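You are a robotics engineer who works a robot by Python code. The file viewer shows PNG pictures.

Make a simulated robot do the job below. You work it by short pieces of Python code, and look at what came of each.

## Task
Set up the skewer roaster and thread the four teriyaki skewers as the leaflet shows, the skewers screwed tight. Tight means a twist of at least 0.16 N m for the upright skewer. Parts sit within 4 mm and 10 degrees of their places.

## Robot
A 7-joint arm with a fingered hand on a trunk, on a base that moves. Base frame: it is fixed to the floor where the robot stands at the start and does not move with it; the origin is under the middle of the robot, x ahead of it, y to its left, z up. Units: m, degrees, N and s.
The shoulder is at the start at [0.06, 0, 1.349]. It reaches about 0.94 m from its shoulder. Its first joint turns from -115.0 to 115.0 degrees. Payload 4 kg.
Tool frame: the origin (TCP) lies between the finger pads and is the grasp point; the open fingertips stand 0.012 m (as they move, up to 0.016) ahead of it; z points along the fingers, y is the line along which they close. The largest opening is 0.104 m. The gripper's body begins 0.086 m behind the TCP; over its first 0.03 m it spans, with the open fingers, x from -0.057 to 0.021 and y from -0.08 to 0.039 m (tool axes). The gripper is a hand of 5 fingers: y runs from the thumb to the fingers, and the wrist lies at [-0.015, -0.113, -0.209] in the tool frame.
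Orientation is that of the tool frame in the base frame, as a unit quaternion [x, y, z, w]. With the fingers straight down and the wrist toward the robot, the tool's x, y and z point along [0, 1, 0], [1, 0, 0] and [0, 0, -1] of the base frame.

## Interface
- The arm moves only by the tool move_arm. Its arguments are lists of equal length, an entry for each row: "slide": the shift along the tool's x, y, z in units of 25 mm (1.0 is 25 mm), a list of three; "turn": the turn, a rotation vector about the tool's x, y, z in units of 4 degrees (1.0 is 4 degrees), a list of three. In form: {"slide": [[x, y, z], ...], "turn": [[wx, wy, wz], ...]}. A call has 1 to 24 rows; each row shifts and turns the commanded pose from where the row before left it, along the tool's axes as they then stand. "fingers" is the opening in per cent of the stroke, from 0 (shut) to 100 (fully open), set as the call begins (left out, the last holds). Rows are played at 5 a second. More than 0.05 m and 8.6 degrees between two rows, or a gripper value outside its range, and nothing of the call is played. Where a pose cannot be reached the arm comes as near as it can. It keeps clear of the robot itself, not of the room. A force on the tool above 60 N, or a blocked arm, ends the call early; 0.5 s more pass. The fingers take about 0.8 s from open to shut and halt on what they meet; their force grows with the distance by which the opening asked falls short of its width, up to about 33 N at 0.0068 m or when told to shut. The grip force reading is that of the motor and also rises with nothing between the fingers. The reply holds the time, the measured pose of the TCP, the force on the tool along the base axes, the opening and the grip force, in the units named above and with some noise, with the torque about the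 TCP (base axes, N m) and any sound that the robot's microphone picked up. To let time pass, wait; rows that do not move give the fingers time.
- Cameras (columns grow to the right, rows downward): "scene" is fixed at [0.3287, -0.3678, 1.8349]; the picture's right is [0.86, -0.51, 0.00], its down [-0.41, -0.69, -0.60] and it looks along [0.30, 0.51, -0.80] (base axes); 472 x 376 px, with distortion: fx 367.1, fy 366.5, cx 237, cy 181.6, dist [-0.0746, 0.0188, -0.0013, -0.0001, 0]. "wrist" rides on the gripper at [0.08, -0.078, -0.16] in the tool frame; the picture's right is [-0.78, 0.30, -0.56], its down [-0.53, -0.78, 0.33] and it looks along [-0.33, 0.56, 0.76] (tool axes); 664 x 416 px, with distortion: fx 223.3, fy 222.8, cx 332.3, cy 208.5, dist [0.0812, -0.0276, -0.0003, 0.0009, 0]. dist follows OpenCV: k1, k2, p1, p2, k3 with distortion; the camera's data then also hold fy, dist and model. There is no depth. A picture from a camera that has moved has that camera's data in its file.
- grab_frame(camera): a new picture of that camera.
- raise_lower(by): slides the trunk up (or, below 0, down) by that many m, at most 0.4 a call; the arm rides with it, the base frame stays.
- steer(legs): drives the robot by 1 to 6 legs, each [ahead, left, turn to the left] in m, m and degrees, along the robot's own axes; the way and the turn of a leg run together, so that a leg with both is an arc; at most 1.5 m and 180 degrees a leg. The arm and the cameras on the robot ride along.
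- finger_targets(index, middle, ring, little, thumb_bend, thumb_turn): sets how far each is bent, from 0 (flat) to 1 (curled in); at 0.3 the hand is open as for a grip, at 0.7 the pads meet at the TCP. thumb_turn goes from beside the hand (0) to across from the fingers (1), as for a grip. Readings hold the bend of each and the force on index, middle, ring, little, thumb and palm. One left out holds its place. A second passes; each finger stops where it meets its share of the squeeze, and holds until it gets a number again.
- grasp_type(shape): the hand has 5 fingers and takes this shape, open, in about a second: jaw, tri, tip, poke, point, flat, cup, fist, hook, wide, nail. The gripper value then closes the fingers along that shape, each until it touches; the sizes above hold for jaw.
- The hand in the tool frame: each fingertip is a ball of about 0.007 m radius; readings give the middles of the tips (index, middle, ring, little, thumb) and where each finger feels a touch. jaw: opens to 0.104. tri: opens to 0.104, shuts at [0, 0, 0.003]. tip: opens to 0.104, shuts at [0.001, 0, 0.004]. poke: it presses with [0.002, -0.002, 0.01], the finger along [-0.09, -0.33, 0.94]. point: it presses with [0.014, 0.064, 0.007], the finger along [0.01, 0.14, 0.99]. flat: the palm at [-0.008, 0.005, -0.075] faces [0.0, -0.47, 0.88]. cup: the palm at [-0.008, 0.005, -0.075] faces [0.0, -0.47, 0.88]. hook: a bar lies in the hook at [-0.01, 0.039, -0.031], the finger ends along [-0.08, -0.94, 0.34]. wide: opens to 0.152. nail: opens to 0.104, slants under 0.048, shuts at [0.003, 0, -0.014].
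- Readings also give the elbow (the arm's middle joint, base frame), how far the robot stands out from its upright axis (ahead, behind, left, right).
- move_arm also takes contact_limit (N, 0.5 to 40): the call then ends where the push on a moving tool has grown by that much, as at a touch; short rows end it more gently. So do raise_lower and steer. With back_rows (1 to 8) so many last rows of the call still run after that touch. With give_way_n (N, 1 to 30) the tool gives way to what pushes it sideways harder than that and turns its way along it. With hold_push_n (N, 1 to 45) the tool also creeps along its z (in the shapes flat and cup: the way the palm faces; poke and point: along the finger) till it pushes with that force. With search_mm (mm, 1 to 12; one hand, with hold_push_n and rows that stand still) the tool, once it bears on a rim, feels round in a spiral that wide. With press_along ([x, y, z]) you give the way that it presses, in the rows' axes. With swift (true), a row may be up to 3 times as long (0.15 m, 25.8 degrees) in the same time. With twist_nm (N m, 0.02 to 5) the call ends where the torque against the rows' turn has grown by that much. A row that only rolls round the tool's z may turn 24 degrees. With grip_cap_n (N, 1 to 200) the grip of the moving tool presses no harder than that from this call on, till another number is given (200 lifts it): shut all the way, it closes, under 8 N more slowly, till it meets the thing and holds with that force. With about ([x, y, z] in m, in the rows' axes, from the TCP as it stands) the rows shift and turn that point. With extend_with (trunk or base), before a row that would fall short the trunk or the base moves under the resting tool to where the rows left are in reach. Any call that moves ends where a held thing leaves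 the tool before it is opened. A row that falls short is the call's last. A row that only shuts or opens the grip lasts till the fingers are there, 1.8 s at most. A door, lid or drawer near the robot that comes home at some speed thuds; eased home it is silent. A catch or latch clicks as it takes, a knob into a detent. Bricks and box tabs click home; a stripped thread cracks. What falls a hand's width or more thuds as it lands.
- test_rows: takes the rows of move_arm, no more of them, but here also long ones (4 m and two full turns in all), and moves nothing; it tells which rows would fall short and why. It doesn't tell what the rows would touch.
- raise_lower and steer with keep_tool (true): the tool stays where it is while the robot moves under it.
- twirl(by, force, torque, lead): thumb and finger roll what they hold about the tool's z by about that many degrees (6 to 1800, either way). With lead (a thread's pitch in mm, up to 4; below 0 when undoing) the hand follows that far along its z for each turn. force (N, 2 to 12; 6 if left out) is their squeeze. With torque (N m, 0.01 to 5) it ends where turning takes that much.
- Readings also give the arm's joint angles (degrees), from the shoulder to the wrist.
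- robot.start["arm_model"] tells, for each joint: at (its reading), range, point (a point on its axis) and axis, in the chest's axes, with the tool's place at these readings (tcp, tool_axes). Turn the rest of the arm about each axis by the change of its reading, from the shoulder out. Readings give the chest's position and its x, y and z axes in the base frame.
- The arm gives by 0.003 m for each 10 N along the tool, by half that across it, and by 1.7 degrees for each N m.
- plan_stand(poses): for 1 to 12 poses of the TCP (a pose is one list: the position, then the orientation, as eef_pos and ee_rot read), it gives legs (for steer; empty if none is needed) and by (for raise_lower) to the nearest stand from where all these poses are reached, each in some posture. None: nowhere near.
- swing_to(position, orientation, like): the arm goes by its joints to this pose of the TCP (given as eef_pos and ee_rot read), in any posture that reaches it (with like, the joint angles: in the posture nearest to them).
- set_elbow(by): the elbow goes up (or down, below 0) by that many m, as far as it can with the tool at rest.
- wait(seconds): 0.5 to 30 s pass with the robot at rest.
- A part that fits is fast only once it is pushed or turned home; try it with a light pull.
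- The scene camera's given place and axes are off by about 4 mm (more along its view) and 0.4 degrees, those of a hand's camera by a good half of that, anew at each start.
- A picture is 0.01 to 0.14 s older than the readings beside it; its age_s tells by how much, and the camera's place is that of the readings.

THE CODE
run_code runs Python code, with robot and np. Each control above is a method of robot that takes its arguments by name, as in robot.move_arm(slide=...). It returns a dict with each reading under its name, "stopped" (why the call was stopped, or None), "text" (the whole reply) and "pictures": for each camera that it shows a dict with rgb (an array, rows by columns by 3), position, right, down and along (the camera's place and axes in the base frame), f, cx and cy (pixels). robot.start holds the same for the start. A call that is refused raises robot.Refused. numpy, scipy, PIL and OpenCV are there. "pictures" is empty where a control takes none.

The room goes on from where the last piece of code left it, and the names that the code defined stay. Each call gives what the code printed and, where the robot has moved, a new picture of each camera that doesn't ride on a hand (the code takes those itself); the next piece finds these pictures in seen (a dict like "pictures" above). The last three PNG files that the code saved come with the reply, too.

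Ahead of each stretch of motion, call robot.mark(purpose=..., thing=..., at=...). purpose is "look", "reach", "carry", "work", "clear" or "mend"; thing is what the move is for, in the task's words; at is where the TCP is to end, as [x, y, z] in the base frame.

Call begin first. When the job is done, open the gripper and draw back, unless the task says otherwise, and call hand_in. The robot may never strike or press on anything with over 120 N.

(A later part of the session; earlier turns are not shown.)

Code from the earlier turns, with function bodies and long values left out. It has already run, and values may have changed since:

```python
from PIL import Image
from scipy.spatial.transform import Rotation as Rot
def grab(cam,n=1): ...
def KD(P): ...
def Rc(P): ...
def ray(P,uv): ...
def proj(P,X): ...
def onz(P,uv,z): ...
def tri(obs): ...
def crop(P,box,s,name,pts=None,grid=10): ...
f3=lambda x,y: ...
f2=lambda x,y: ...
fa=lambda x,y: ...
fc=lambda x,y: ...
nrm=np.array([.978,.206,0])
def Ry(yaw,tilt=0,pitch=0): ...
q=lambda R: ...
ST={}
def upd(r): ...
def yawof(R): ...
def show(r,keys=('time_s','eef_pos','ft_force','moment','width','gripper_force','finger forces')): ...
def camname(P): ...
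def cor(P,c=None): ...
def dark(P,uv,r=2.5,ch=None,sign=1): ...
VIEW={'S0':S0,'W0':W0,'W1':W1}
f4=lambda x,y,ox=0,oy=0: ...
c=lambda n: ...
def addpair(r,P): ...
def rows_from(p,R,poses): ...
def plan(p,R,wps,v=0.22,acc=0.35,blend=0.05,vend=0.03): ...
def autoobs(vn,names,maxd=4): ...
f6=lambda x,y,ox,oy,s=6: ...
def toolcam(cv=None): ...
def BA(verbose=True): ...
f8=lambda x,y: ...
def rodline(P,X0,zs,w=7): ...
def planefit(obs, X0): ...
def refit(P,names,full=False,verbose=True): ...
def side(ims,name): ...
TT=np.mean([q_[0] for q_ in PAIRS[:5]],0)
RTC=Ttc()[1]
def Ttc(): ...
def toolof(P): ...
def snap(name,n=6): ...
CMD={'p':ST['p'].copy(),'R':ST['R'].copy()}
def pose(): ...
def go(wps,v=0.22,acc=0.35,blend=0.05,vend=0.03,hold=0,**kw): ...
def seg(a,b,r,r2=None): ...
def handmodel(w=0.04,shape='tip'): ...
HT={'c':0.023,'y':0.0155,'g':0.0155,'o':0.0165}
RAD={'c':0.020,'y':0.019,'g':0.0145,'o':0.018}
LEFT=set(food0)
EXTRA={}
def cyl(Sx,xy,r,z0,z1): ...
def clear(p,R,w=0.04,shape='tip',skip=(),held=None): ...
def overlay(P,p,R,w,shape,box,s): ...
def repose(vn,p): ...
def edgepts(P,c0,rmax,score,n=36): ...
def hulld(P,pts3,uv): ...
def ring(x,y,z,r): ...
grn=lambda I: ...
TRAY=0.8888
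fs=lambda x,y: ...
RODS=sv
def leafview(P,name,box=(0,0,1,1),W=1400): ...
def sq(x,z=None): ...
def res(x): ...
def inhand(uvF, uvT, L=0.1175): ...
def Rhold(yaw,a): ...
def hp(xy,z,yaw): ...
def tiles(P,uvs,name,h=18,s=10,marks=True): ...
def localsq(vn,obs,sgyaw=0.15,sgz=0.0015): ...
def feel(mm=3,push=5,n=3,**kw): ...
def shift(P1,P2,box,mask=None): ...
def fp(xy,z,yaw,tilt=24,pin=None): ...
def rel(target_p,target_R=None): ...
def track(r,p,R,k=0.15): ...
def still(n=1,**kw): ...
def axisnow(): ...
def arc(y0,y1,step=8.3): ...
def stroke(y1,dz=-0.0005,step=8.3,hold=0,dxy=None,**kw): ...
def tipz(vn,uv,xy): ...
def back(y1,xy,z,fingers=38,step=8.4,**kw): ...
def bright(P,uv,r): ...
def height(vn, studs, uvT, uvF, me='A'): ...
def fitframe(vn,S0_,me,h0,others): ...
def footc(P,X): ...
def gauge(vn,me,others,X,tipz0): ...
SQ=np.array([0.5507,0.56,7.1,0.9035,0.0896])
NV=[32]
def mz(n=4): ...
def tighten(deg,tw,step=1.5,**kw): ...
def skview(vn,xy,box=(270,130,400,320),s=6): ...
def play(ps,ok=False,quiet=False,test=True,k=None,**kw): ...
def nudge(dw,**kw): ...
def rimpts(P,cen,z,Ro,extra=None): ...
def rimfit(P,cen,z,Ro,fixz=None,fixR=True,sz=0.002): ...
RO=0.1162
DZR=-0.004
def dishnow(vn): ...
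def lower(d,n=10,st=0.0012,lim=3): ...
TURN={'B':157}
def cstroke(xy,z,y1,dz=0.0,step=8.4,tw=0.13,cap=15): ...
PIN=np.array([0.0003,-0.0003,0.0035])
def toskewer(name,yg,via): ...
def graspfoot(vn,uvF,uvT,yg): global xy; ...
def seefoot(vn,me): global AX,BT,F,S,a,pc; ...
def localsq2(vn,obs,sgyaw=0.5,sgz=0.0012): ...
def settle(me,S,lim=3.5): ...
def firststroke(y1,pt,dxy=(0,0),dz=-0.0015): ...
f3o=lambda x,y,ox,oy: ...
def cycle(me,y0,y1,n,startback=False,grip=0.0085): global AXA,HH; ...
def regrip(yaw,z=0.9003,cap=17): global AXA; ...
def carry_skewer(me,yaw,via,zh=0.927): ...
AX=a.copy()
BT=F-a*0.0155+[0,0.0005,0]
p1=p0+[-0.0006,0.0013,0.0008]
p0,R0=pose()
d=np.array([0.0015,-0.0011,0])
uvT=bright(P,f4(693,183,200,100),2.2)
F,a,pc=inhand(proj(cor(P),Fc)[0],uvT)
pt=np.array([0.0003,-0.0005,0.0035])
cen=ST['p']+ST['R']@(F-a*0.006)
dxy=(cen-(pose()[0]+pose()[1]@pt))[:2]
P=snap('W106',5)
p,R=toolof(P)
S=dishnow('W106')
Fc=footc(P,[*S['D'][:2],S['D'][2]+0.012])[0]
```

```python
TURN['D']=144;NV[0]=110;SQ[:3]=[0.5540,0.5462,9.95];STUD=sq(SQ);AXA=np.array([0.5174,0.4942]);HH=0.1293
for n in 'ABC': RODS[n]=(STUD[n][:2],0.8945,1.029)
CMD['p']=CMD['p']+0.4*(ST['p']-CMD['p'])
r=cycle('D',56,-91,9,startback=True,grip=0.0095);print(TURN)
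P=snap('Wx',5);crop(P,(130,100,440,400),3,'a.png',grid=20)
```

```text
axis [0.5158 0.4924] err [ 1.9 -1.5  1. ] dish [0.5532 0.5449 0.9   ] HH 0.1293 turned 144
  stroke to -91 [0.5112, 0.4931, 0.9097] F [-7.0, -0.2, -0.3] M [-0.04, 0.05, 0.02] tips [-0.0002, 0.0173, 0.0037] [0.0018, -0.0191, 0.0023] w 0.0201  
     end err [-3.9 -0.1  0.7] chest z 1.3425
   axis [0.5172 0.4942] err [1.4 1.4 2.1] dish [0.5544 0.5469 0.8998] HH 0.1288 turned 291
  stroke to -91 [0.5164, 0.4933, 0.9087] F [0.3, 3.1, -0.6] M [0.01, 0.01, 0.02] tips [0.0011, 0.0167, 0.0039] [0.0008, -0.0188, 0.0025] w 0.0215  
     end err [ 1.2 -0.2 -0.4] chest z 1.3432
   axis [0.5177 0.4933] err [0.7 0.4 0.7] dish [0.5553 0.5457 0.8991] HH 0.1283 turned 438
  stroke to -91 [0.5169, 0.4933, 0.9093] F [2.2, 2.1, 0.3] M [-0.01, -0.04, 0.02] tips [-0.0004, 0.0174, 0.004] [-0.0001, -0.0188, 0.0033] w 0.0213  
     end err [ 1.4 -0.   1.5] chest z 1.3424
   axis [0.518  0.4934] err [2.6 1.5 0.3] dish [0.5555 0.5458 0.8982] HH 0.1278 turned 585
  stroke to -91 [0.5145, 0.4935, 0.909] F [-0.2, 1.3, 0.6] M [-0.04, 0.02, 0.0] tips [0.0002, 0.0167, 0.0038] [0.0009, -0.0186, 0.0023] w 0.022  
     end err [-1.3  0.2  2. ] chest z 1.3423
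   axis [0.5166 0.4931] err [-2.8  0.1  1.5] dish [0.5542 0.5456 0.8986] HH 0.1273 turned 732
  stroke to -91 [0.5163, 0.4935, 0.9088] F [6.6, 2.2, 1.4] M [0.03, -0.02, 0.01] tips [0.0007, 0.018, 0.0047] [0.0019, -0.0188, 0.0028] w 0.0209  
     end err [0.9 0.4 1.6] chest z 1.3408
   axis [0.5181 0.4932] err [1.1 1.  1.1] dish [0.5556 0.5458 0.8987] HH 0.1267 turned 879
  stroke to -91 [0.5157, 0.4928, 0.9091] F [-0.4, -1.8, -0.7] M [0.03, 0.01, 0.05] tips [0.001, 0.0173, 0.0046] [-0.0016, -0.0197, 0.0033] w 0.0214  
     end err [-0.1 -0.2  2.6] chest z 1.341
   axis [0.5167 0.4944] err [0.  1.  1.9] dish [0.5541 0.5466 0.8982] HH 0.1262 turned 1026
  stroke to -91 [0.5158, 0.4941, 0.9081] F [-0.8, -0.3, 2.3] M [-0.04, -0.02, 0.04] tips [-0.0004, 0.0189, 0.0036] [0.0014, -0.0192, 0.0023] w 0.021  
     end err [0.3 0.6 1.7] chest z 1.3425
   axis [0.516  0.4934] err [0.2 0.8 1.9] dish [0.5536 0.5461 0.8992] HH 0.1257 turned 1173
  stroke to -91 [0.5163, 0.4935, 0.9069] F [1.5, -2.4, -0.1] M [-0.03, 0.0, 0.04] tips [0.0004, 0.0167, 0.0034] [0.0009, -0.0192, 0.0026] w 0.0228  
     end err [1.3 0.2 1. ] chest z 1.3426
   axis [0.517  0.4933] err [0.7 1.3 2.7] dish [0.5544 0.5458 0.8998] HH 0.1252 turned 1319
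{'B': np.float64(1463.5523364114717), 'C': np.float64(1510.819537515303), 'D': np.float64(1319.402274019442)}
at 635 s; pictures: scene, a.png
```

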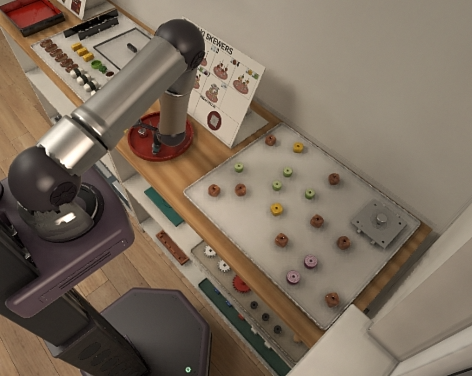

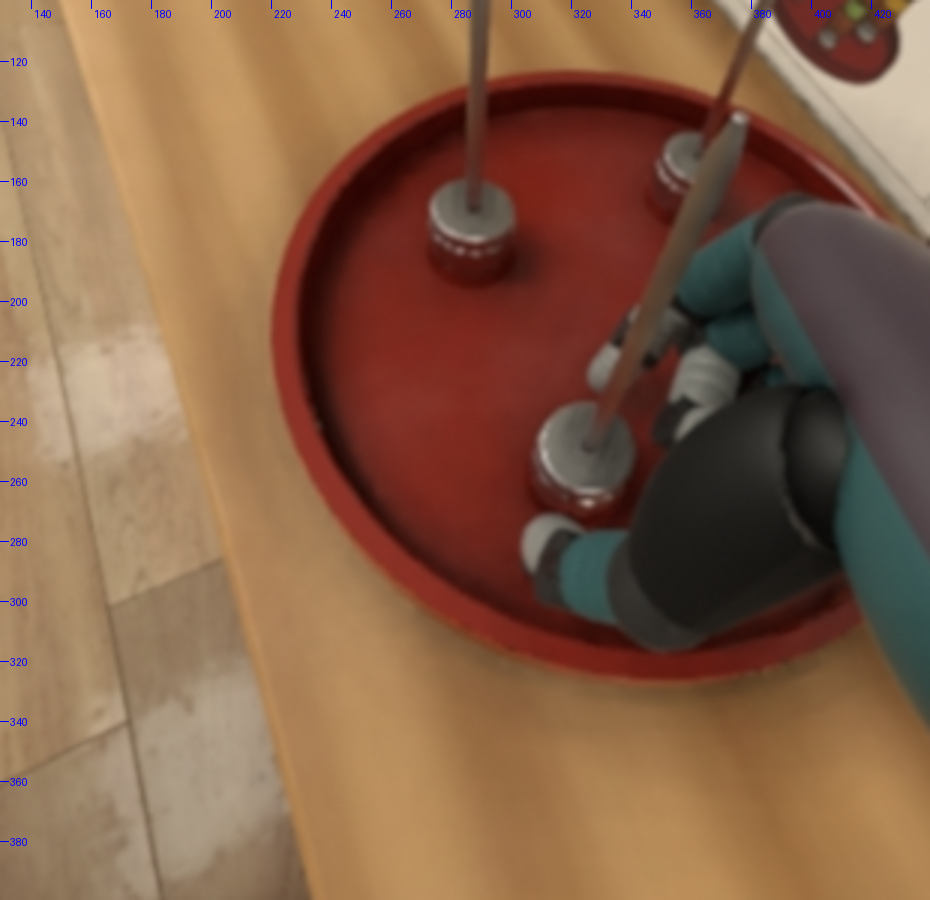

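```python
r=nudge([0,0,-0.002],quiet=True)
r=cstroke(AXA,0.9005,-91,dz=-0.0003,cap=17,tw=0.11);TURN['D']+=56-yawof(ST['R']);print(TURN['D'],r.get('touch'))
P=snap('Wx',5);x=rimfit(P,SQ[:2],SQ[3]+DZR,RO,sz=.0007)[0];print(x);crop(P,(130,100,440,400),3,'a.png',grid=20)
```

```text
stroke to -65 [0.5165, 0.4921, 0.9059] F [2.6, 2.0, -0.8] M [0.02, -0.03, 0.08] tips [-0.0005, 0.0163, 0.0043] [-0.0008, -0.0194, 0.0034] w 0.0207 stopped in row 18: the torque grew by the amount asked; the commanded pose is now the measured one 
1440.1654030643003 [[-0.0015, 0.0127, 0.0043], None, None, None, [0.0001, -0.0148, 0.0032]]
[0.554  0.5457 0.9008 0.1162]
at 641 s; pictures: scene, a.png
```

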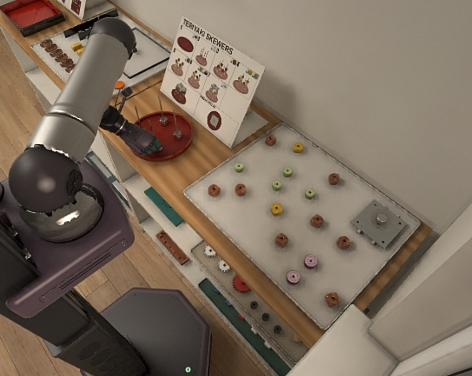

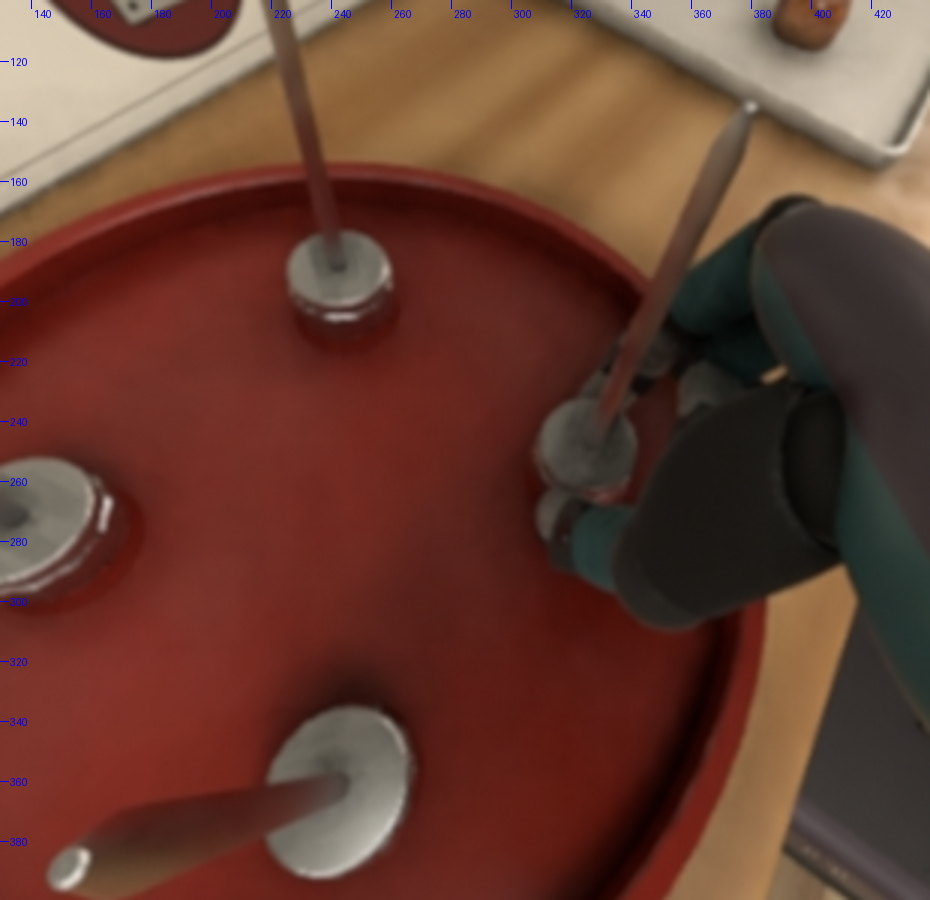

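```python
r=tighten(24,0.15,grip_cap_n=22,k=0)
print(r.get('touch'),r['finger forces'],mz(2))
P=snap('Wx',5);x=rimfit(P,SQ[:2],SQ[3]+DZR,RO,sz=.0007)[0];print(x);crop(P,(130,100,440,400),3,'a.png',grid=20)
```

```text
tighten to -88.4 [0.5194, 0.4931, 0.9024] F [2.5, 0.0, 0.0] M [0.01, -0.04, -0.05] tips [0.002, 0.0019, 0.0015] [0.0053, -0.006, 0.0005] w 0.0084 None []
[None, [-0.0021, -0.0034, -0.0382], None, None, None] [0.0, 1.5, 0.0, 0.0, 0.0, 0.0] (array([-0.001, -0.04 ]), -0.02)
[0.5497 0.5455 0.8948 0.1162]
at 648 s; pictures: scene, a.png
```

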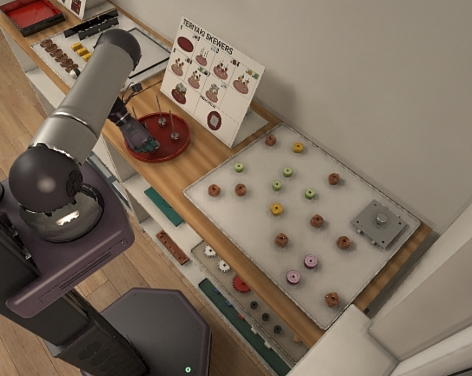

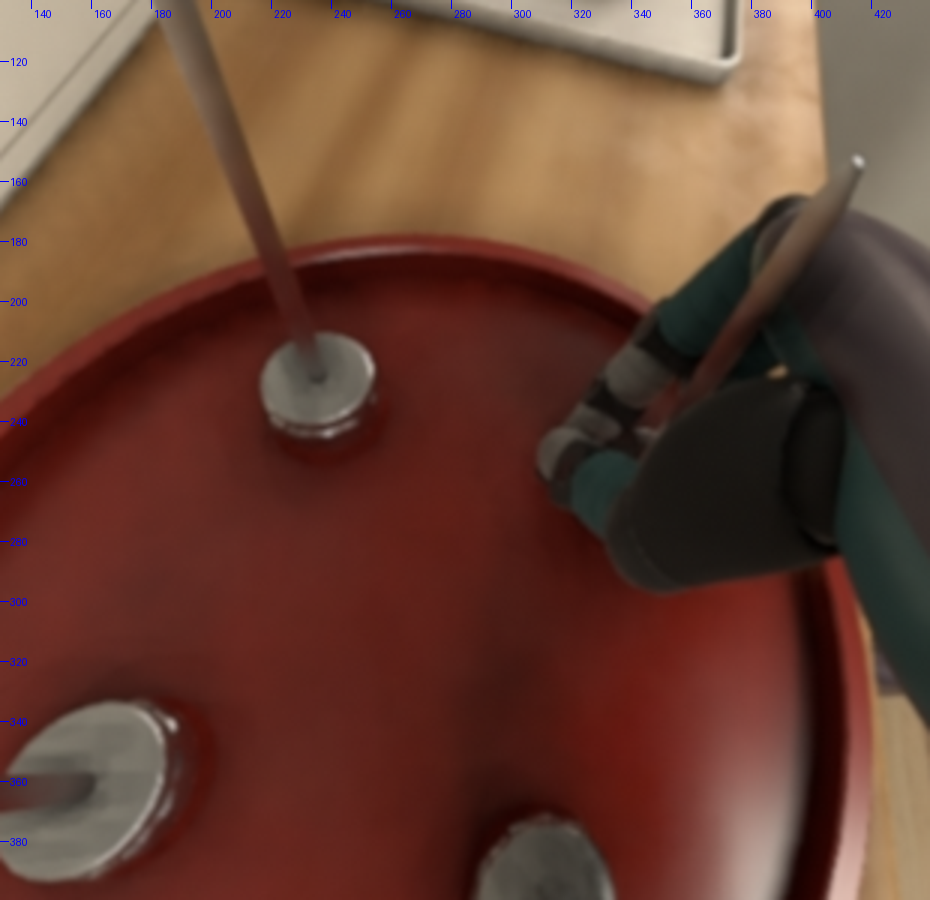

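```python
SQ[:2]=[0.540,0.543]
S,x=localsq2('Wx',[('C',0.0075,f3o(318,377,130,100)),('A',0.0075,f3o(80,790,130,100)),('D',0.125,f3o(857,160,130,100))],sgyaw=20);print(S)
xr=rimfit(VIEW['Wx'],x[:2],SQ[3]+DZR,RO,sz=.0007);print(xr,'edge margin',x[:2]@nrm[:2]-0.116-0.522)
SQ[:3]=x[:3];STUD=sq(SQ);AXA=STUD['D'][:2].copy()
for n in 'ABC': RODS[n]=(STUD[n][:2],0.8945,1.029)
robot.mark(purpose='mend',thing='skewer',at=[*map(float,AXA),0.93])
CMD['p']=ST['p'].copy();CMD['R']=ST['R'].copy()
p,R=pose();piv=np.array([0.004,0,0.002]);c0=p+R@piv
R1=R@Rot.from_euler('y',6,degrees=True).as_matrix();p1=c0-R1@piv
r=go([(p1+[0,0,0.003],R1,0.002),(p1+[0,0,0.028],R1)],v=0.06,acc=0.12,ok=True,k=0.5);print(r['fingertips'],r.get('touch'))
P=snap('Wy',6)
crop(P,(130,100,470,400),3,'a.png',proj(cor(P),[STUD[n]+[0,0,h] for n in 'ABCD' for h in (0.0075,0.125)]),grid=20)
```

```text
[0.5446 0.5468 5.5378 0.9024] [-1.4  0.9  0.2 -0.7  0.5  0.  -0.2 -0.9]
{'A': array([0.5848, 0.5958, 0.9024]), 'B': array([0.4956, 0.5871, 0.9024]), 'C': array([0.5935, 0.5066, 0.9024]), 'D': array([0.5043, 0.4979, 0.9024])}
(array([0.5445, 0.5465, 0.8981, 0.1162]), 43, 0.11668970448909521) edge margin 0.007226166396163691
  at [0.5171, 0.4927, 0.9238] err [-2.1 -0.5 -6.3] rot [-0.33  0.22  0.06] F [0.3, 0.6, 0.1] w 0.0001 ff [0.0, 0.1, 0.0, 0.1, 0.0, 0.0] stopped in row 4: the held thing left the tool; the commanded pose is now the measured one 
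[[0.0016, 0.0029, 0.0047], [-0.0082, -0.0036, -0.0504], [-0.025, -0.0068, -0.0582], [-0.0362, -0.0081, -0.0638], [0.0006, -0.0055, 0.0029]] None
pose differs [0.5171 0.4927 0.9238] [0.5139 0.4941 0.9214]
at 649 s; pictures: scene, a.png
```

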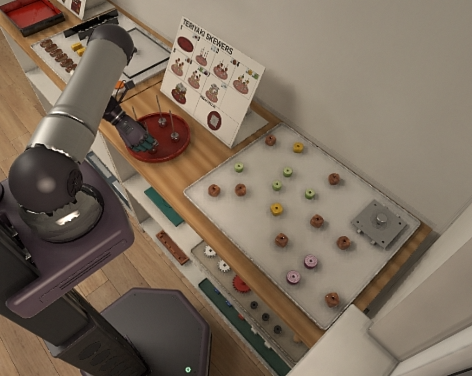

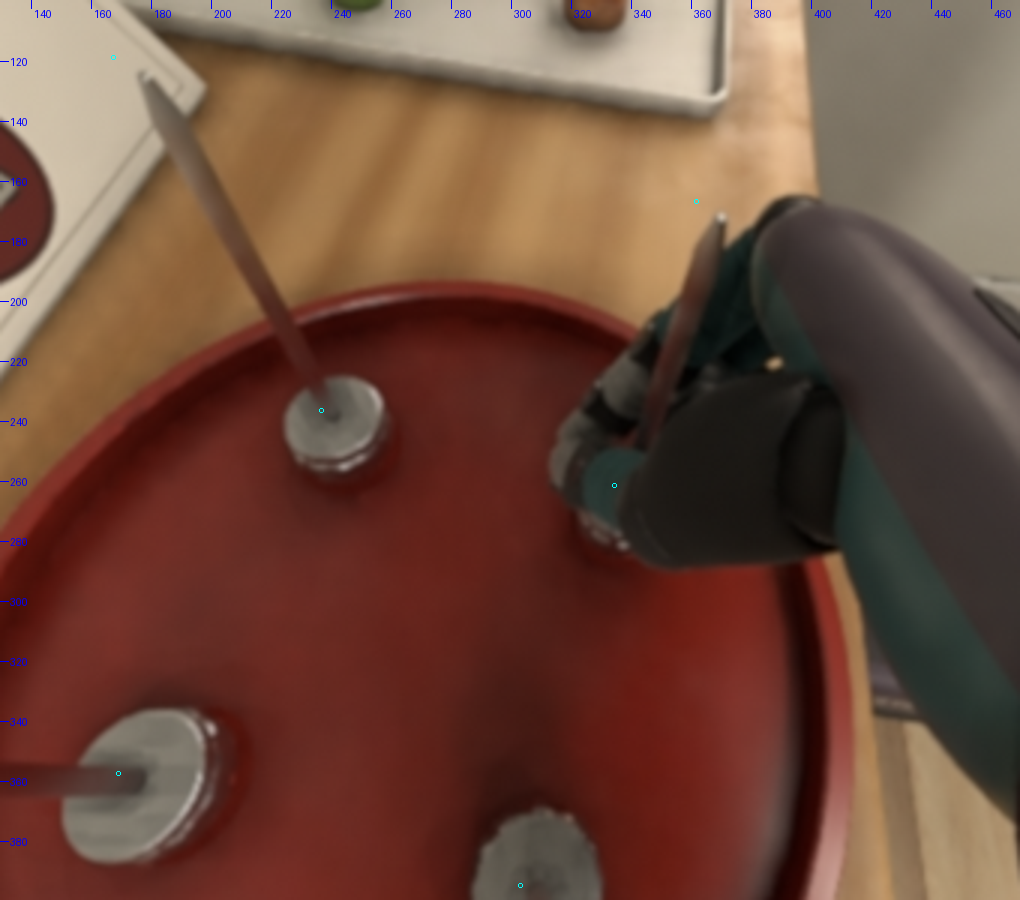

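```python
def snap(name,n=6):
    P=grab('wrist',n)
    p0,R0=toolof(P)
    d=Rot.from_matrix(R0.T@ST['R']).as_rotvec()
    R=R0@Rot.from_rotvec(d*0.5).as_matrix(); p=ST['p']
    if np.linalg.norm(p-p0)>0.006: print('pose differs',p,p0)
    P['given']=(p0,R0); P['position']=p+R@TT; P['right'],P['down'],P['along']=(R@RTC).T
    VIEW[name]=P; return P
p,R=pose()
ps=[(p+[-0.002,0,0.002],R)]+plan(p+[-0.002,0,0.002],R,[fp(AXA,0.926,-42,23,pin=np.array([0.007,0,0.0035]))],v=0.08,acc=0.2)
print([clear(a_,b_,0.1,'tri')[0] for a_,b_ in ps])
r=play(ps,fingers=45,k=0.5)
r=robot.grasp_type(shape='tri');track(r,*pose());show(r)
PIN3=np.array([0.0,-0.0003,0.0032])
r=go([fp(AXA,0.9012,-42,22,pin=PIN3)],v=0.04,acc=0.1,vend=0.012,fingers=36,hold=1,k=0.5,test=False);print(r['fingertips'])
P=snap('Wz',5);p,R=toolof(P);x=rimfit(P,SQ[:2],SQ[3]+DZR,RO,sz=.001)[0];Fb=footc(P,[*AXA,x[2]+0.0115])[0]
d=Fb-(p+R@PIN3);print('foot top above pinch',d,'tool',R.T@np.r_[d[:2],0],x)
crop(P,(270,130,400,320),5,'a.png',proj(cor(P),[Fb]+[p+R@np.array(f) for f in r['fingertips']]))
```

```text
[(20, 'B'), (19, 'B'), (21, 'Bf'), (23, 'Bf'), (28, 'Bf'), (35, 'Bf'), (43, 'Bf'), (46, 'Cf')]
  at [0.498, 0.4918, 0.9269] err [-1.1 -0.3  0.4] rot [-0.03  0.24  0.19] F [-0.6, 0.0, 0.6] w 0.0464 ff [0.0, 0.0, 0.0, 0.0, 0.0, 0.0]  
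{'time_s': 652.1, 'eef_pos': [0.4982, 0.4918, 0.9269], 'ft_force': [0.5, 0.1, 1.7], 'moment': [-0.03, -0.02, -0.01], 'width': 0.0967, 'gripper_force': 0.0, 'finger forces': [0.0, 0.0, 0.0, 0.0, 0.1, 0.0]} yaw -41.8 zax [ 0.257  0.289 -0.922] stopped None
  at [0.5021, 0.4982, 0.9022] err [-1.6  1.4 -2. ] rot [ 0.26 -0.23  0.11] F [0.0, 0.3, 0.6] w 0.0365 ff [0.0, 0.0, 0.1, 0.0, 0.0, 0.0]  
[[0.0099, 0.0239, 0.003], [-0.0093, 0.0248, 0.0024], [-0.0249, -0.0071, -0.0559], [-0.0354, -0.0076, -0.0618], [0.0008, -0.02, 0.0021]]
foot top above pinch [-0.0008 -0.0021  0.0111] tool [-0.0019  0.0009 -0.0008] [0.5428 0.5465 0.8988 0.1162]
at 654 s; pictures: scene, a.png
```

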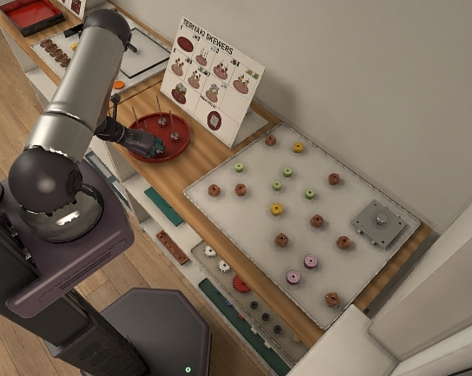

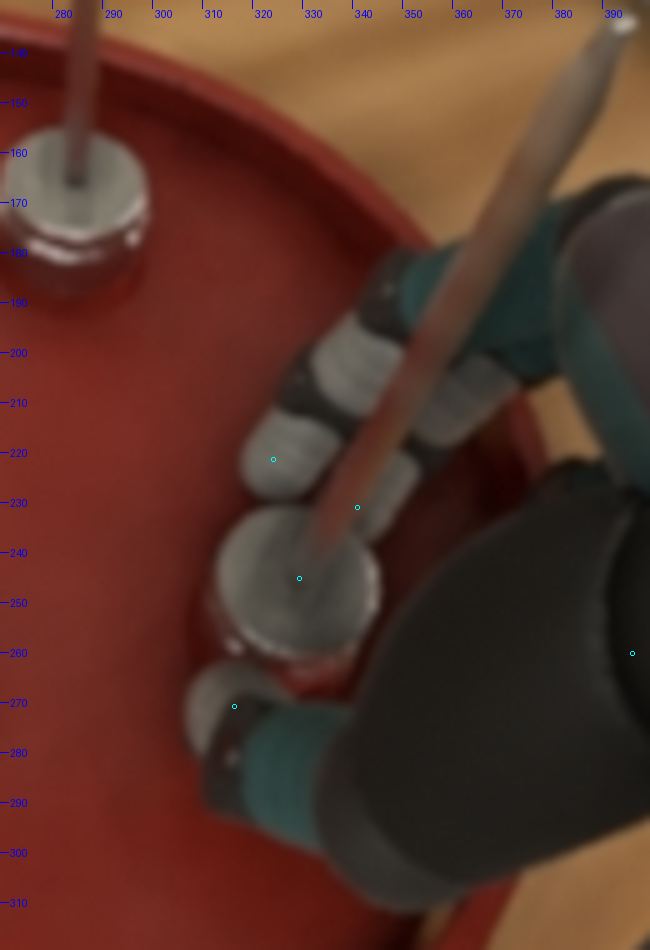

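```python
import inspect
print(PIN,PIN3,AXA,SQ)
print(pose())
print(RODS, EXTRA)
```

```text
[ 0.0003 -0.0003  0.0035] [ 0.     -0.0003  0.0032] [0.5043 0.4979] [0.5446 0.5468 5.5378 0.9035 0.0896]
(array([0.5029, 0.4975, 0.9032]), array([[ 0.619 ,  0.7438,  0.2523],
       [ 0.6888, -0.6684,  0.2807],
       [ 0.3774,  0.    , -0.926 ]]))
{'A': (array([0.5848, 0.5958]), 0.8945, 1.029), 'B': (array([0.4956, 0.5871]), 0.8945, 1.029), 'C': (array([0.5935, 0.5066]), 0.8945, 1.029)} {'plate': (array([ 0.9685, -0.1135]), 0.07, 0.889, 0.899), 'knob': (array([ 0.9685, -0.1135]), 0.015, 0.889, 0.93)}
at 654 s; pictures: none, as the robot has not moved
```

```python
print(ST['r']['text'])
P=snap('dd0'); Image.fromarray(P['rgb']).resize((1328,832),Image.BICUBIC).save('a.png')
```

```text
time_s: 653.9
eef_pos: [0.5021, 0.4982, 0.9022]
ee_rot: [0.896, 0.4, 0.177, -0.079]
ft_force: [0.0, 0.3, 0.6]
moment: [-0.01, 0.0, 0.01]
width: 0.0365
gripper_force: 0.0
shape: tri
bend: [0.57, 0.57, 0.96, 0.97, 0.58, 1.0]
finger forces: [0.0, 0.0, 0.1, 0.0, 0.0, 0.0]
fingertips: [[0.0099, 0.0239, 0.003], [-0.0093, 0.0248, 0.0024], [-0.0249, -0.0071, -0.0559], [-0.0354, -0.0076, -0.0618], [0.0008, -0.02, 0.0021]]
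joint angles: [-39.0, 78.9, 25.4, 94.5, 79.8, -64.7, 17.7]
elbow: [0.4479, 0.3798, 1.4065]
joints allow a turn about the tool's z of: [260.0, -320.0]
trunk travel left (down, up): [-0.927, 0.063]
robot x, y, heading: [0.1745, 0.0999, 11.9]
stands out: [0.438, 0.276, 0.419, 0.276]
chest position: [0.1768, 0.1043, 1.3391]
chest axes: [[0.9784, 0.2069, -0.0013], [-0.2069, 0.9784, -0.002], [0.0008, 0.0022, 1.0]]
at 654 s; pictures: a.png
```

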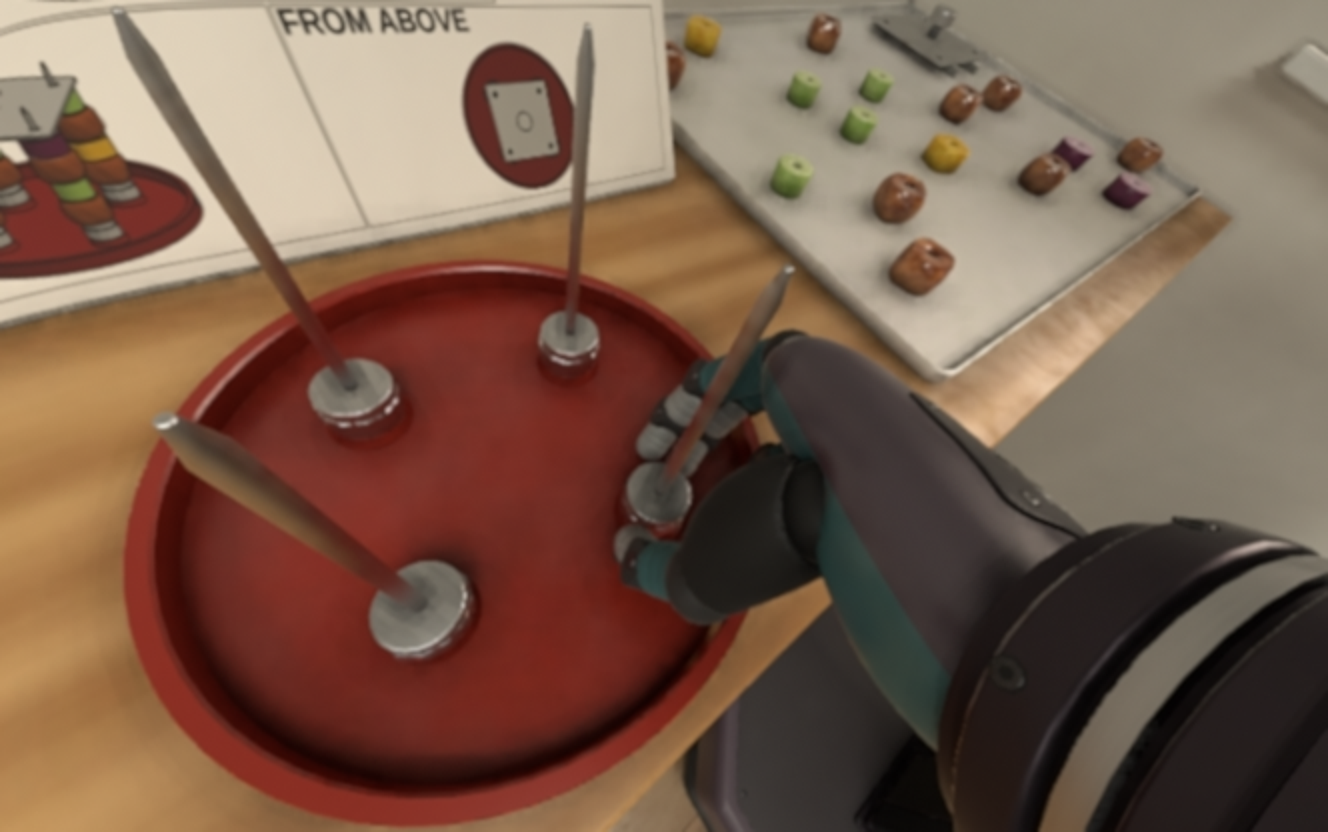

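```python
def footrel():
    P=snap('Wz',5);p,R=toolof(P);x=rimfit(P,SQ[:2],SQ[3]+DZR,RO,sz=.0007)[0];Fb=footc(P,[*AXA,x[2]+0.0115])[0]
    d=Fb-(p+R@PIN3);t=R.T@np.r_[d[:2],0];print('foot',Fb,'foot-pinch',d,'tool',t,'dish',x);return d,t,x,Fb
AXA=np.array([0.5020,0.4969])
d,t,x,Fb=footrel()
robot.mark(purpose='work',thing='skewer D (screw tight)',at=[0.5015,0.4960,0.9025])
if np.linalg.norm(d[:2])>0.001: nudge(np.r_[0.9*d[:2],0],k=0)
d,t,x,Fb=footrel()
r=still(1,fingers=0,grip_cap_n=17,k=0);print(r['fingertips'],r.get('touch'),r['moment'])
P=snap('Wz',5);crop(P,(280,170,400,310),6,'a.png')
```

```text
foot [0.502  0.4971 0.9103] foot-pinch [-0.0007 -0.0022  0.0111] tool [-0.0019  0.0009 -0.0008] dish [0.5428 0.5465 0.8988 0.1162]
  at [0.5028, 0.4961, 0.9017] err [ 0.5  0.5 -1.5] rot [ 0.1  -0.01 -0.04] F [0.7, 0.3, -0.4] w 0.038 ff [0.1, 0.0, 0.0, 0.0, 0.0, 0.1]  
foot [0.5027 0.4971 0.9094] foot-pinch [-0.0007 -0.0001  0.0107] tool [-0.0005 -0.0004 -0.0002] dish [0.5435 0.5463 0.8979 0.1162]
  at [0.5033, 0.4961, 0.9015] err [ 1.   0.5 -1.7] rot [ 0.1  -0.01 -0.04] F [0.25, 0.16, 0.3] w 0.0227 ff [3.8, 3.0, 0.2, 0.1, 5.6, 0.0]  
[[0.0092, 0.016, 0.0045], [-0.0093, 0.018, 0.0028], [-0.0252, -0.0072, -0.0568], [-0.035, -0.0076, -0.0626], [-0.0003, -0.0202, 0.0026]] [[0.0057, 0.0113, 0.0031], [-0.0074, 0.0125, 0.0045], None, None, [0.0002, -0.0148, 0.0033]] [-0.01, 0.03, 0.0]
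at 656 s; pictures: scene, a.png
```

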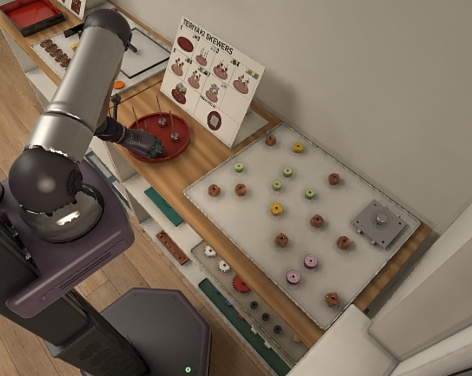

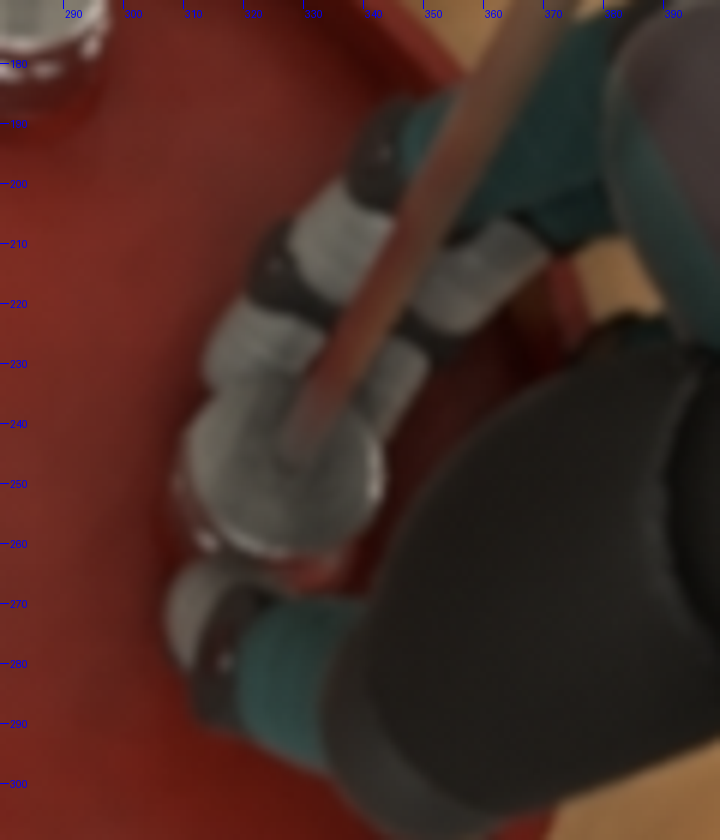

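```python
print(mz(2),ST['r']['finger forces'],ST['r']['gripper_force'],ST['r']['fingertips'],ST['r']['width'])
PIN_tip=PIN.copy()
```

```text
(array([0.067, 0.05 ]), 0.059) [7.8, 6.5, 0.0, 0.0, 14.1, 0.1] 17.3 [[0.009, 0.015, 0.0041], [-0.0094, 0.0165, 0.0027], [-0.0252, -0.0058, -0.0636], [-0.0357, -0.0065, -0.0702], [-0.0011, -0.0209, 0.0036]] 0.0194
at 657 s; pictures: scene
```

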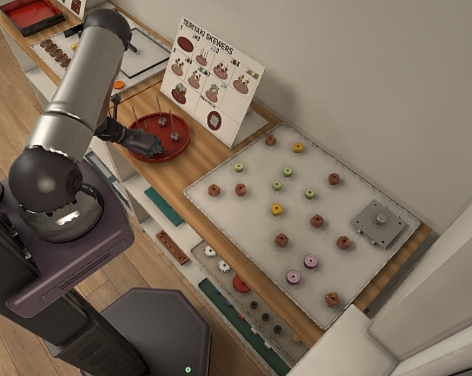

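```python
PIN=np.array([-0.0006,-0.0018,0.0035])
r=tighten(24,0.15,k=0)
print(mz(2),ST['r']['finger forces'],ST['r']['fingertips'],ST['r']['mean force'] if 'mean force' in ST['r'] else ST['r']['ft_force'])
P=snap('Wz',5);x=rimfit(P,SQ[:2],SQ[3]+DZR,RO,sz=.0007)[0];print(x);crop(P,(180,100,420,360),3,'a.png')
```

```text
tighten to -65.6 [0.5016, 0.4971, 0.9019] F [2.0, 3.3, 0.0] M [-0.04, -0.04, 0.22] tips [0.009, 0.0141, 0.0041] [-0.0014, -0.0189, 0.0022] w 0.0201 None []
(array([0.165, 0.176]), 0.171) [9.3, 7.8, 0.0, 0.0, 16.2, 0.0] [[0.009, 0.0141, 0.0041], [-0.0094, 0.0165, 0.0027], [-0.0246, -0.0048, -0.0655], [-0.0377, -0.0066, -0.0711], [-0.0014, -0.0189, 0.0022]] [1.36, 2.82, -0.03]
[0.5422 0.5473 0.8986 0.1162]
at 662 s; pictures: scene, a.png
```

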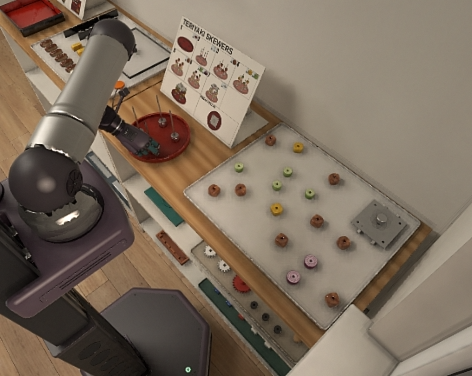

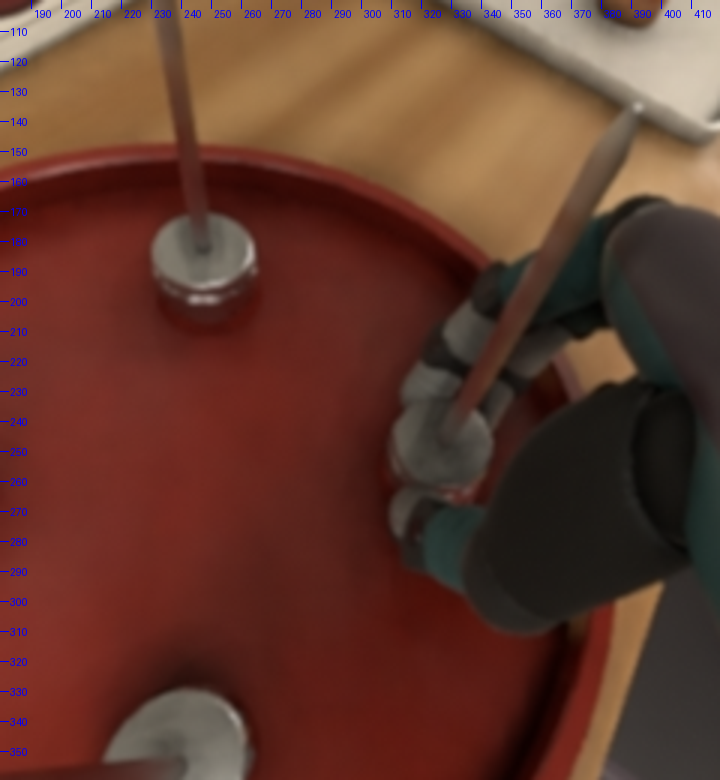

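```python
r=tighten(10.5,0.08,k=0)
print(mz(3),ST['r']['finger forces'],ST['r']['fingertips'],ST['r']['mean force'] if 'mean force' in ST['r'] else ST['r']['ft_force'])
P=snap('Wz',5);x=rimfit(P,SQ[:2],SQ[3]+DZR,RO,sz=.0007)[0];print(x);Image.fromarray(P['rgb']).resize((1328,832),Image.BICUBIC).save('a.png')
```

```text
tighten to -75.8 [0.5018, 0.4969, 0.902] F [-0.5, 4.5, 0.6] M [0.0, 0.0, 0.27] tips [0.009, 0.0141, 0.0041] [-0.0016, -0.0201, 0.002] w 0.0194 None []
(array([0.225, 0.215, 0.129]), 0.19) [6.3, 7.9, 0.1, 0.1, 13.5, 0.1] [[0.0088, 0.012, 0.0039], [-0.0087, 0.0153, 0.0027], [-0.0246, -0.0048, -0.0655], [-0.0377, -0.0066, -0.0711], [0.0062, -0.0181, 0.003]] [0.53, 3.26, 0.45]
[0.5429 0.5452 0.8982 0.1162]
at 666 s; pictures: scene, a.png
```

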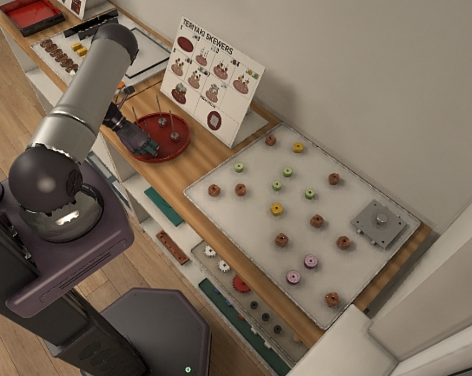

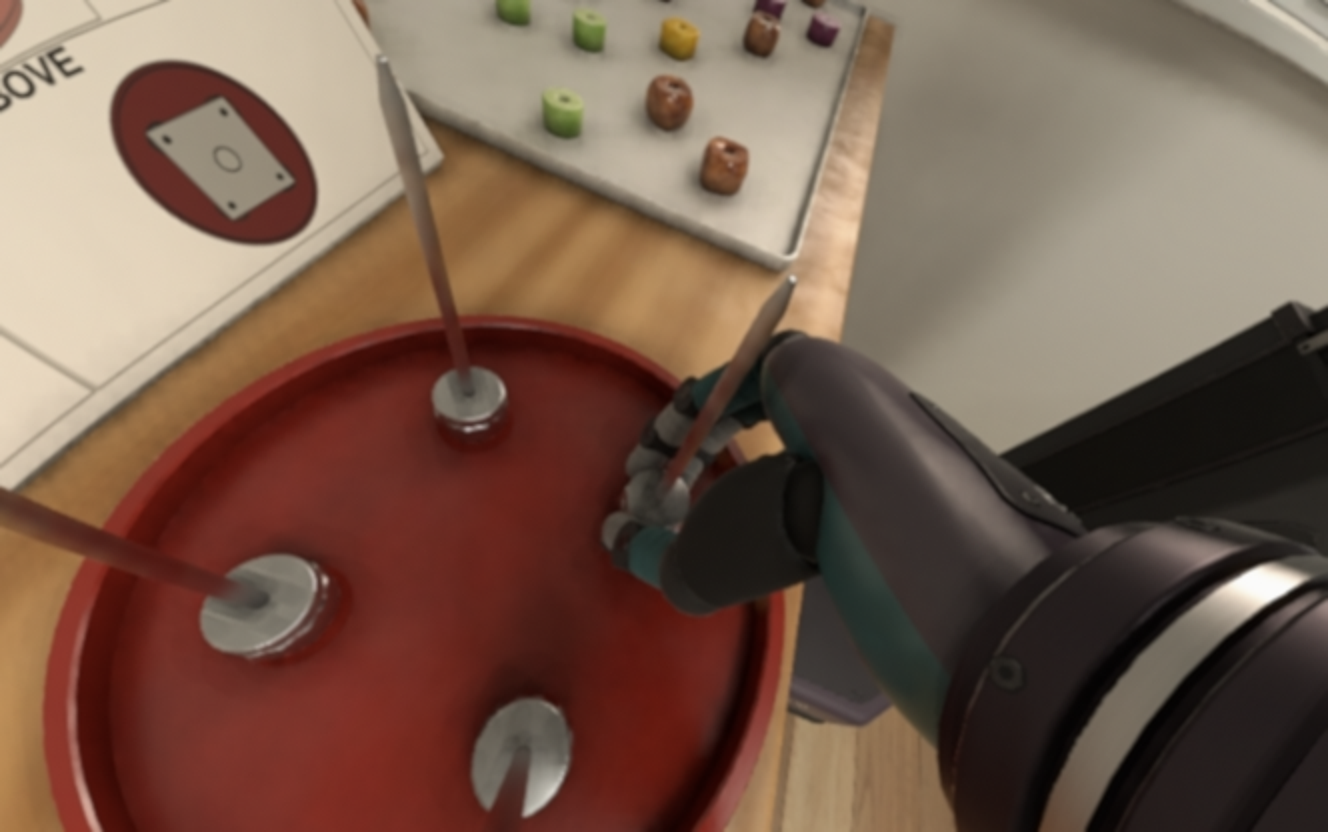

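```python
p,R=pose()
a=np.radians(56);dv=0.021*np.array([np.cos(a),np.sin(a),0])
robot.mark(purpose='mend',thing='roaster dish (slide back to its place)',at=list(map(float,p+dv)))
r=go([(p+dv,R)],v=0.02,acc=0.05,vend=0.01,ok=True,k=0,hold=1)
print(r['fingertips'],r['moment'])
P=snap('Wz',5);x=rimfit(P,SQ[:2]+dv[:2]*0.6,SQ[3]+DZR,RO,sz=.0007)[0];print(x);Image.fromarray(P['rgb']).resize((1328,832),Image.BICUBIC).save('a.png')
```

```text
at [0.5144, 0.5118, 0.9035] err [ 1.5 -1.   0.3] rot [-0.18  0.21 -0.24] F [2.3, -3.7, 0.4] w 0.0206 ff [1.9, 12.8, 0.0, 0.0, 10.4, 0.1]  
[[0.0075, 0.0101, 0.0031], [-0.0083, 0.0199, 0.0033], [-0.0246, -0.0048, -0.0655], [-0.0377, -0.0066, -0.0711], [-0.0016, -0.0155, 0.0013]] [-0.05, 0.02, 0.05]
[0.55   0.5562 0.8971 0.1162]
at 668 s; pictures: scene, a.png
```

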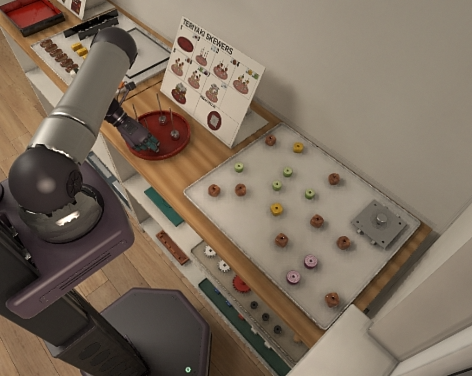

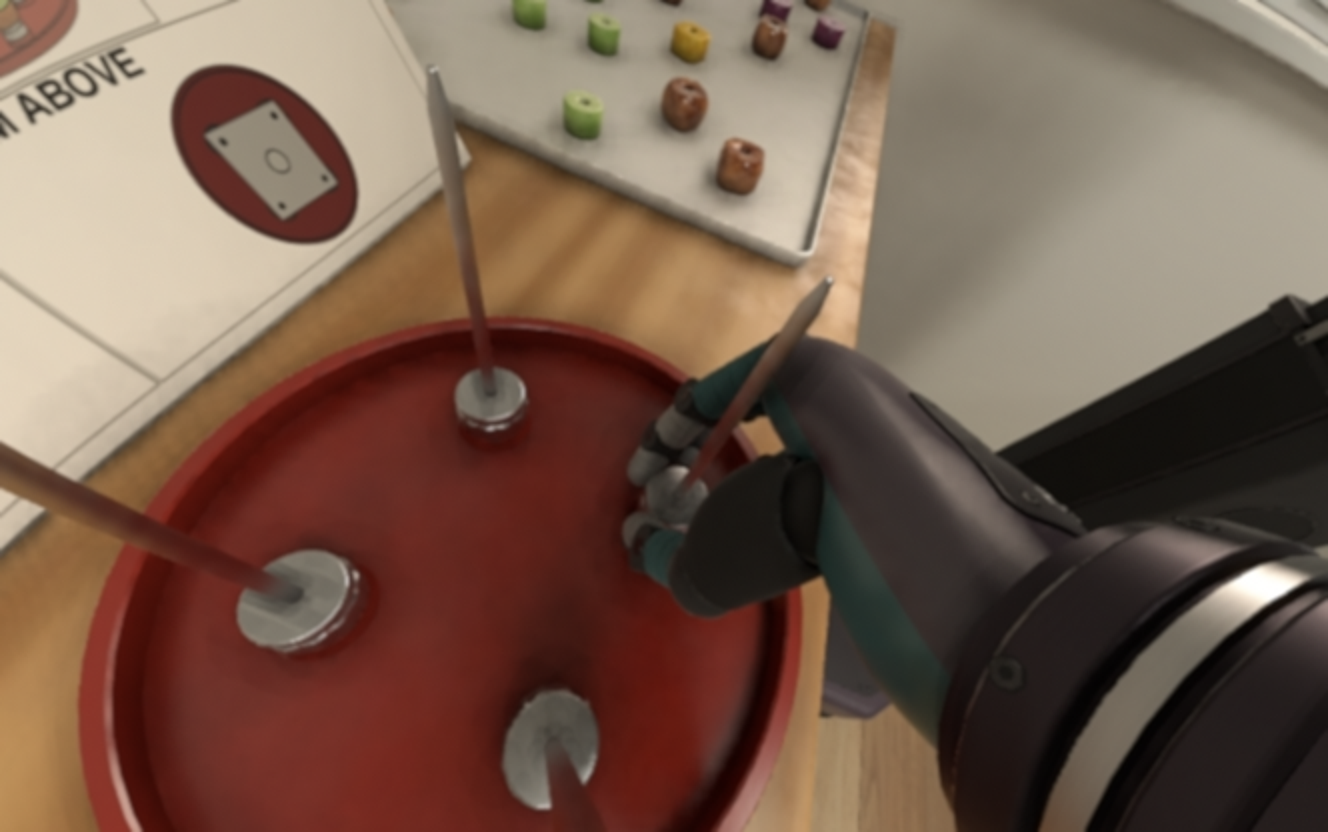

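```python
P=snap('E0',6)
SQ0=SQ.copy();S=sq(np.r_[0.550,0.5562,SQ[2:]])
Q=c('E0')
pts=[proj(Q,S[n]+[0,0,h])[0] for n in 'ABCD' for h in (0.0075,0.125)]
print(np.round(pts,1))
tiles(P,[(148,300),(275,374),(245,200),(217,36),(414,141)],'a.png',h=36,s=5,marks=False)
print(HT,RAD,LEFT,TRAY)
```

```text
[[145.5 294.6]
 [-59.5 176.1]
 [274.1 367.8]
 [287.2 416.6]
 [242.5 194.2]
 [209.7  29.5]
 [335.6 244.8]
 [407.9 134.7]]
(112, 264) (239, 338) (209, 164) (181, 0) (378, 105) {'c': 0.023, 'y': 0.0155, 'g': 0.0155, 'o': 0.0165} {'c': 0.02, 'y': 0.019, 'g': 0.0145, 'o': 0.018} {'y2', 'g2', 'o2', 'c2', 'c6', 'g1', 'y1', 'c7', 'g3', 'c5', 'c1', 'c3', 'c8', 'o1', 'c4', 'g4'} 0.8888
at 668 s; pictures: a.png
```

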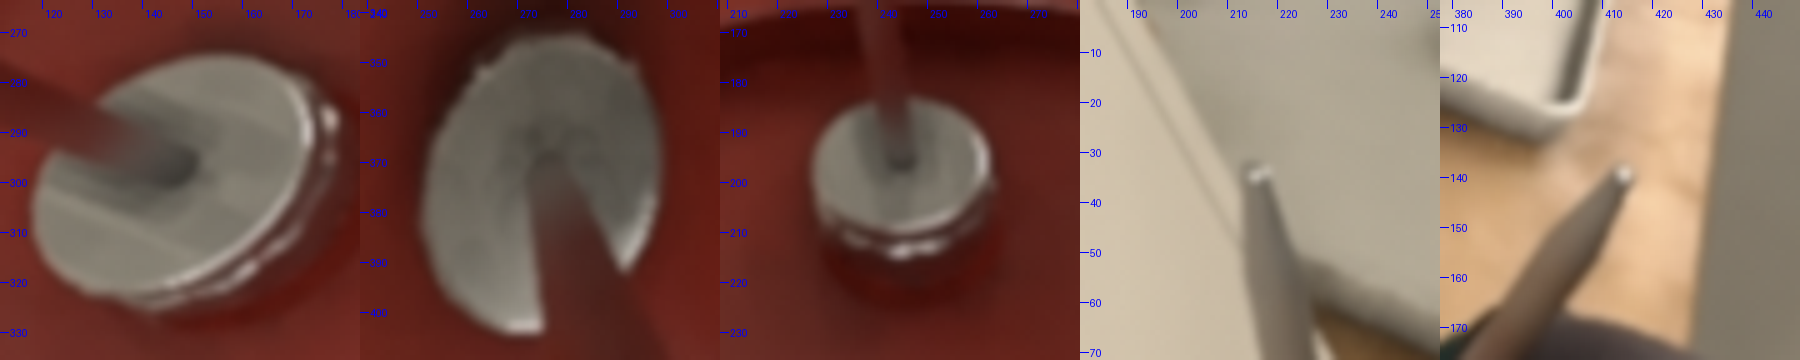

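```python
SQ[:2]=[0.550,0.5562]
S,x=localsq2('E0',[('A',0.0075,(145.5,298)),('B',0.0075,(275.5,373.5)),('C',0.0075,(244.7,196.5)),('C',0.125,(216.3,34)),('D',0.125,(414.3,139.3))],sgyaw=3,sgz=0.002)
print(S)
SQ[:3]=x[:3]
STUD=sq(SQ)
RODS={n:(STUD[n][:2].copy(),0.8945,1.029) for n in 'ABCD'}
for n in 'ABCD':
  for z in (0.925,0.945):
    out=[]
    for yaw in range(-130,131,15):
        p,R=fp(STUD[n][:2],z,yaw,22,PIN3)
        m=min(clear(p+[0,0,dz],R,0.05,'tri',skip=(n,))[0][0] for dz in (0,0.03,0.06,0.09))
        out.append('%d:%d'%(yaw,m))
    print(n,z,' '.join(out))
```

```text
[0.5472 0.5573 4.8781 0.9038] [ 4.4 -1.1 -0.3 -0.3  1.2  0.  -3.7 -2.5  0.5  3.6 -0.2  0.1]
{'A': array([0.5881, 0.6058, 0.9038]), 'B': array([0.4988, 0.5981, 0.9038]), 'C': array([0.5957, 0.5165, 0.9038]), 'D': array([0.5064, 0.5089, 0.9038])}
A 0.925 -130:18 -115:2 -100:0 -85:-3 -70:-13 -55:-22 -40:-23 -25:-5 -10:0 5:-3 20:-13 35:-22 50:-23 65:-5 80:15 95:33 110:41 125:37
A 0.945 -130:18 -115:2 -100:0 -85:-3 -70:-13 -55:-10 -40:-9 -25:2 -10:0 5:-3 20:-13 35:-10 50:-9 65:5 80:22 95:33 110:43 125:47
B 0.925 -130:45 -115:41 -100:37 -85:31 -70:27 -55:26 -40:18 -25:2 -10:0 5:-3 20:-13 35:-22 50:-23 65:-5 80:0 95:-3 110:-13 125:-22
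B 0.945 -130:54 -115:45 -100:37 -85:31 -70:27 -55:26 -40:18 -25:2 -10:0 5:-3 20:-13 35:-10 50:-9 65:2 80:0 95:-3 110:-13 125:-10
C 0.925 -130:-23 -115:-5 -100:0 -85:-3 -70:-13 -55:-22 -40:-23 -25:-5 -10:15 5:33 20:41 35:45 50:45 65:41 80:37 95:31 110:27 125:26
C 0.945 -130:-9 -115:2 -100:0 -85:-3 -70:-13 -55:-10 -40:-9 -25:5 -10:22 5:33 20:43 35:53 50:54 65:45 80:37 95:31 110:27 125:26
D 0.925 -130:-23 -115:-5 -100:15 -85:33 -70:41 -55:45 -40:45 -25:41 -10:37 5:31 20:27 35:26 50:18 65:2 80:0 95:-3 110:-13 125:-22
D 0.945 -130:-9 -115:5 -100:22 -85:33 -70:43 -55:53 -40:54 -25:45 -10:37 5:31 20:27 35:26 50:18 65:2 80:0 95:-3 110:-13 125:-10
at 668 s; pictures: none, as the robot has not moved
```

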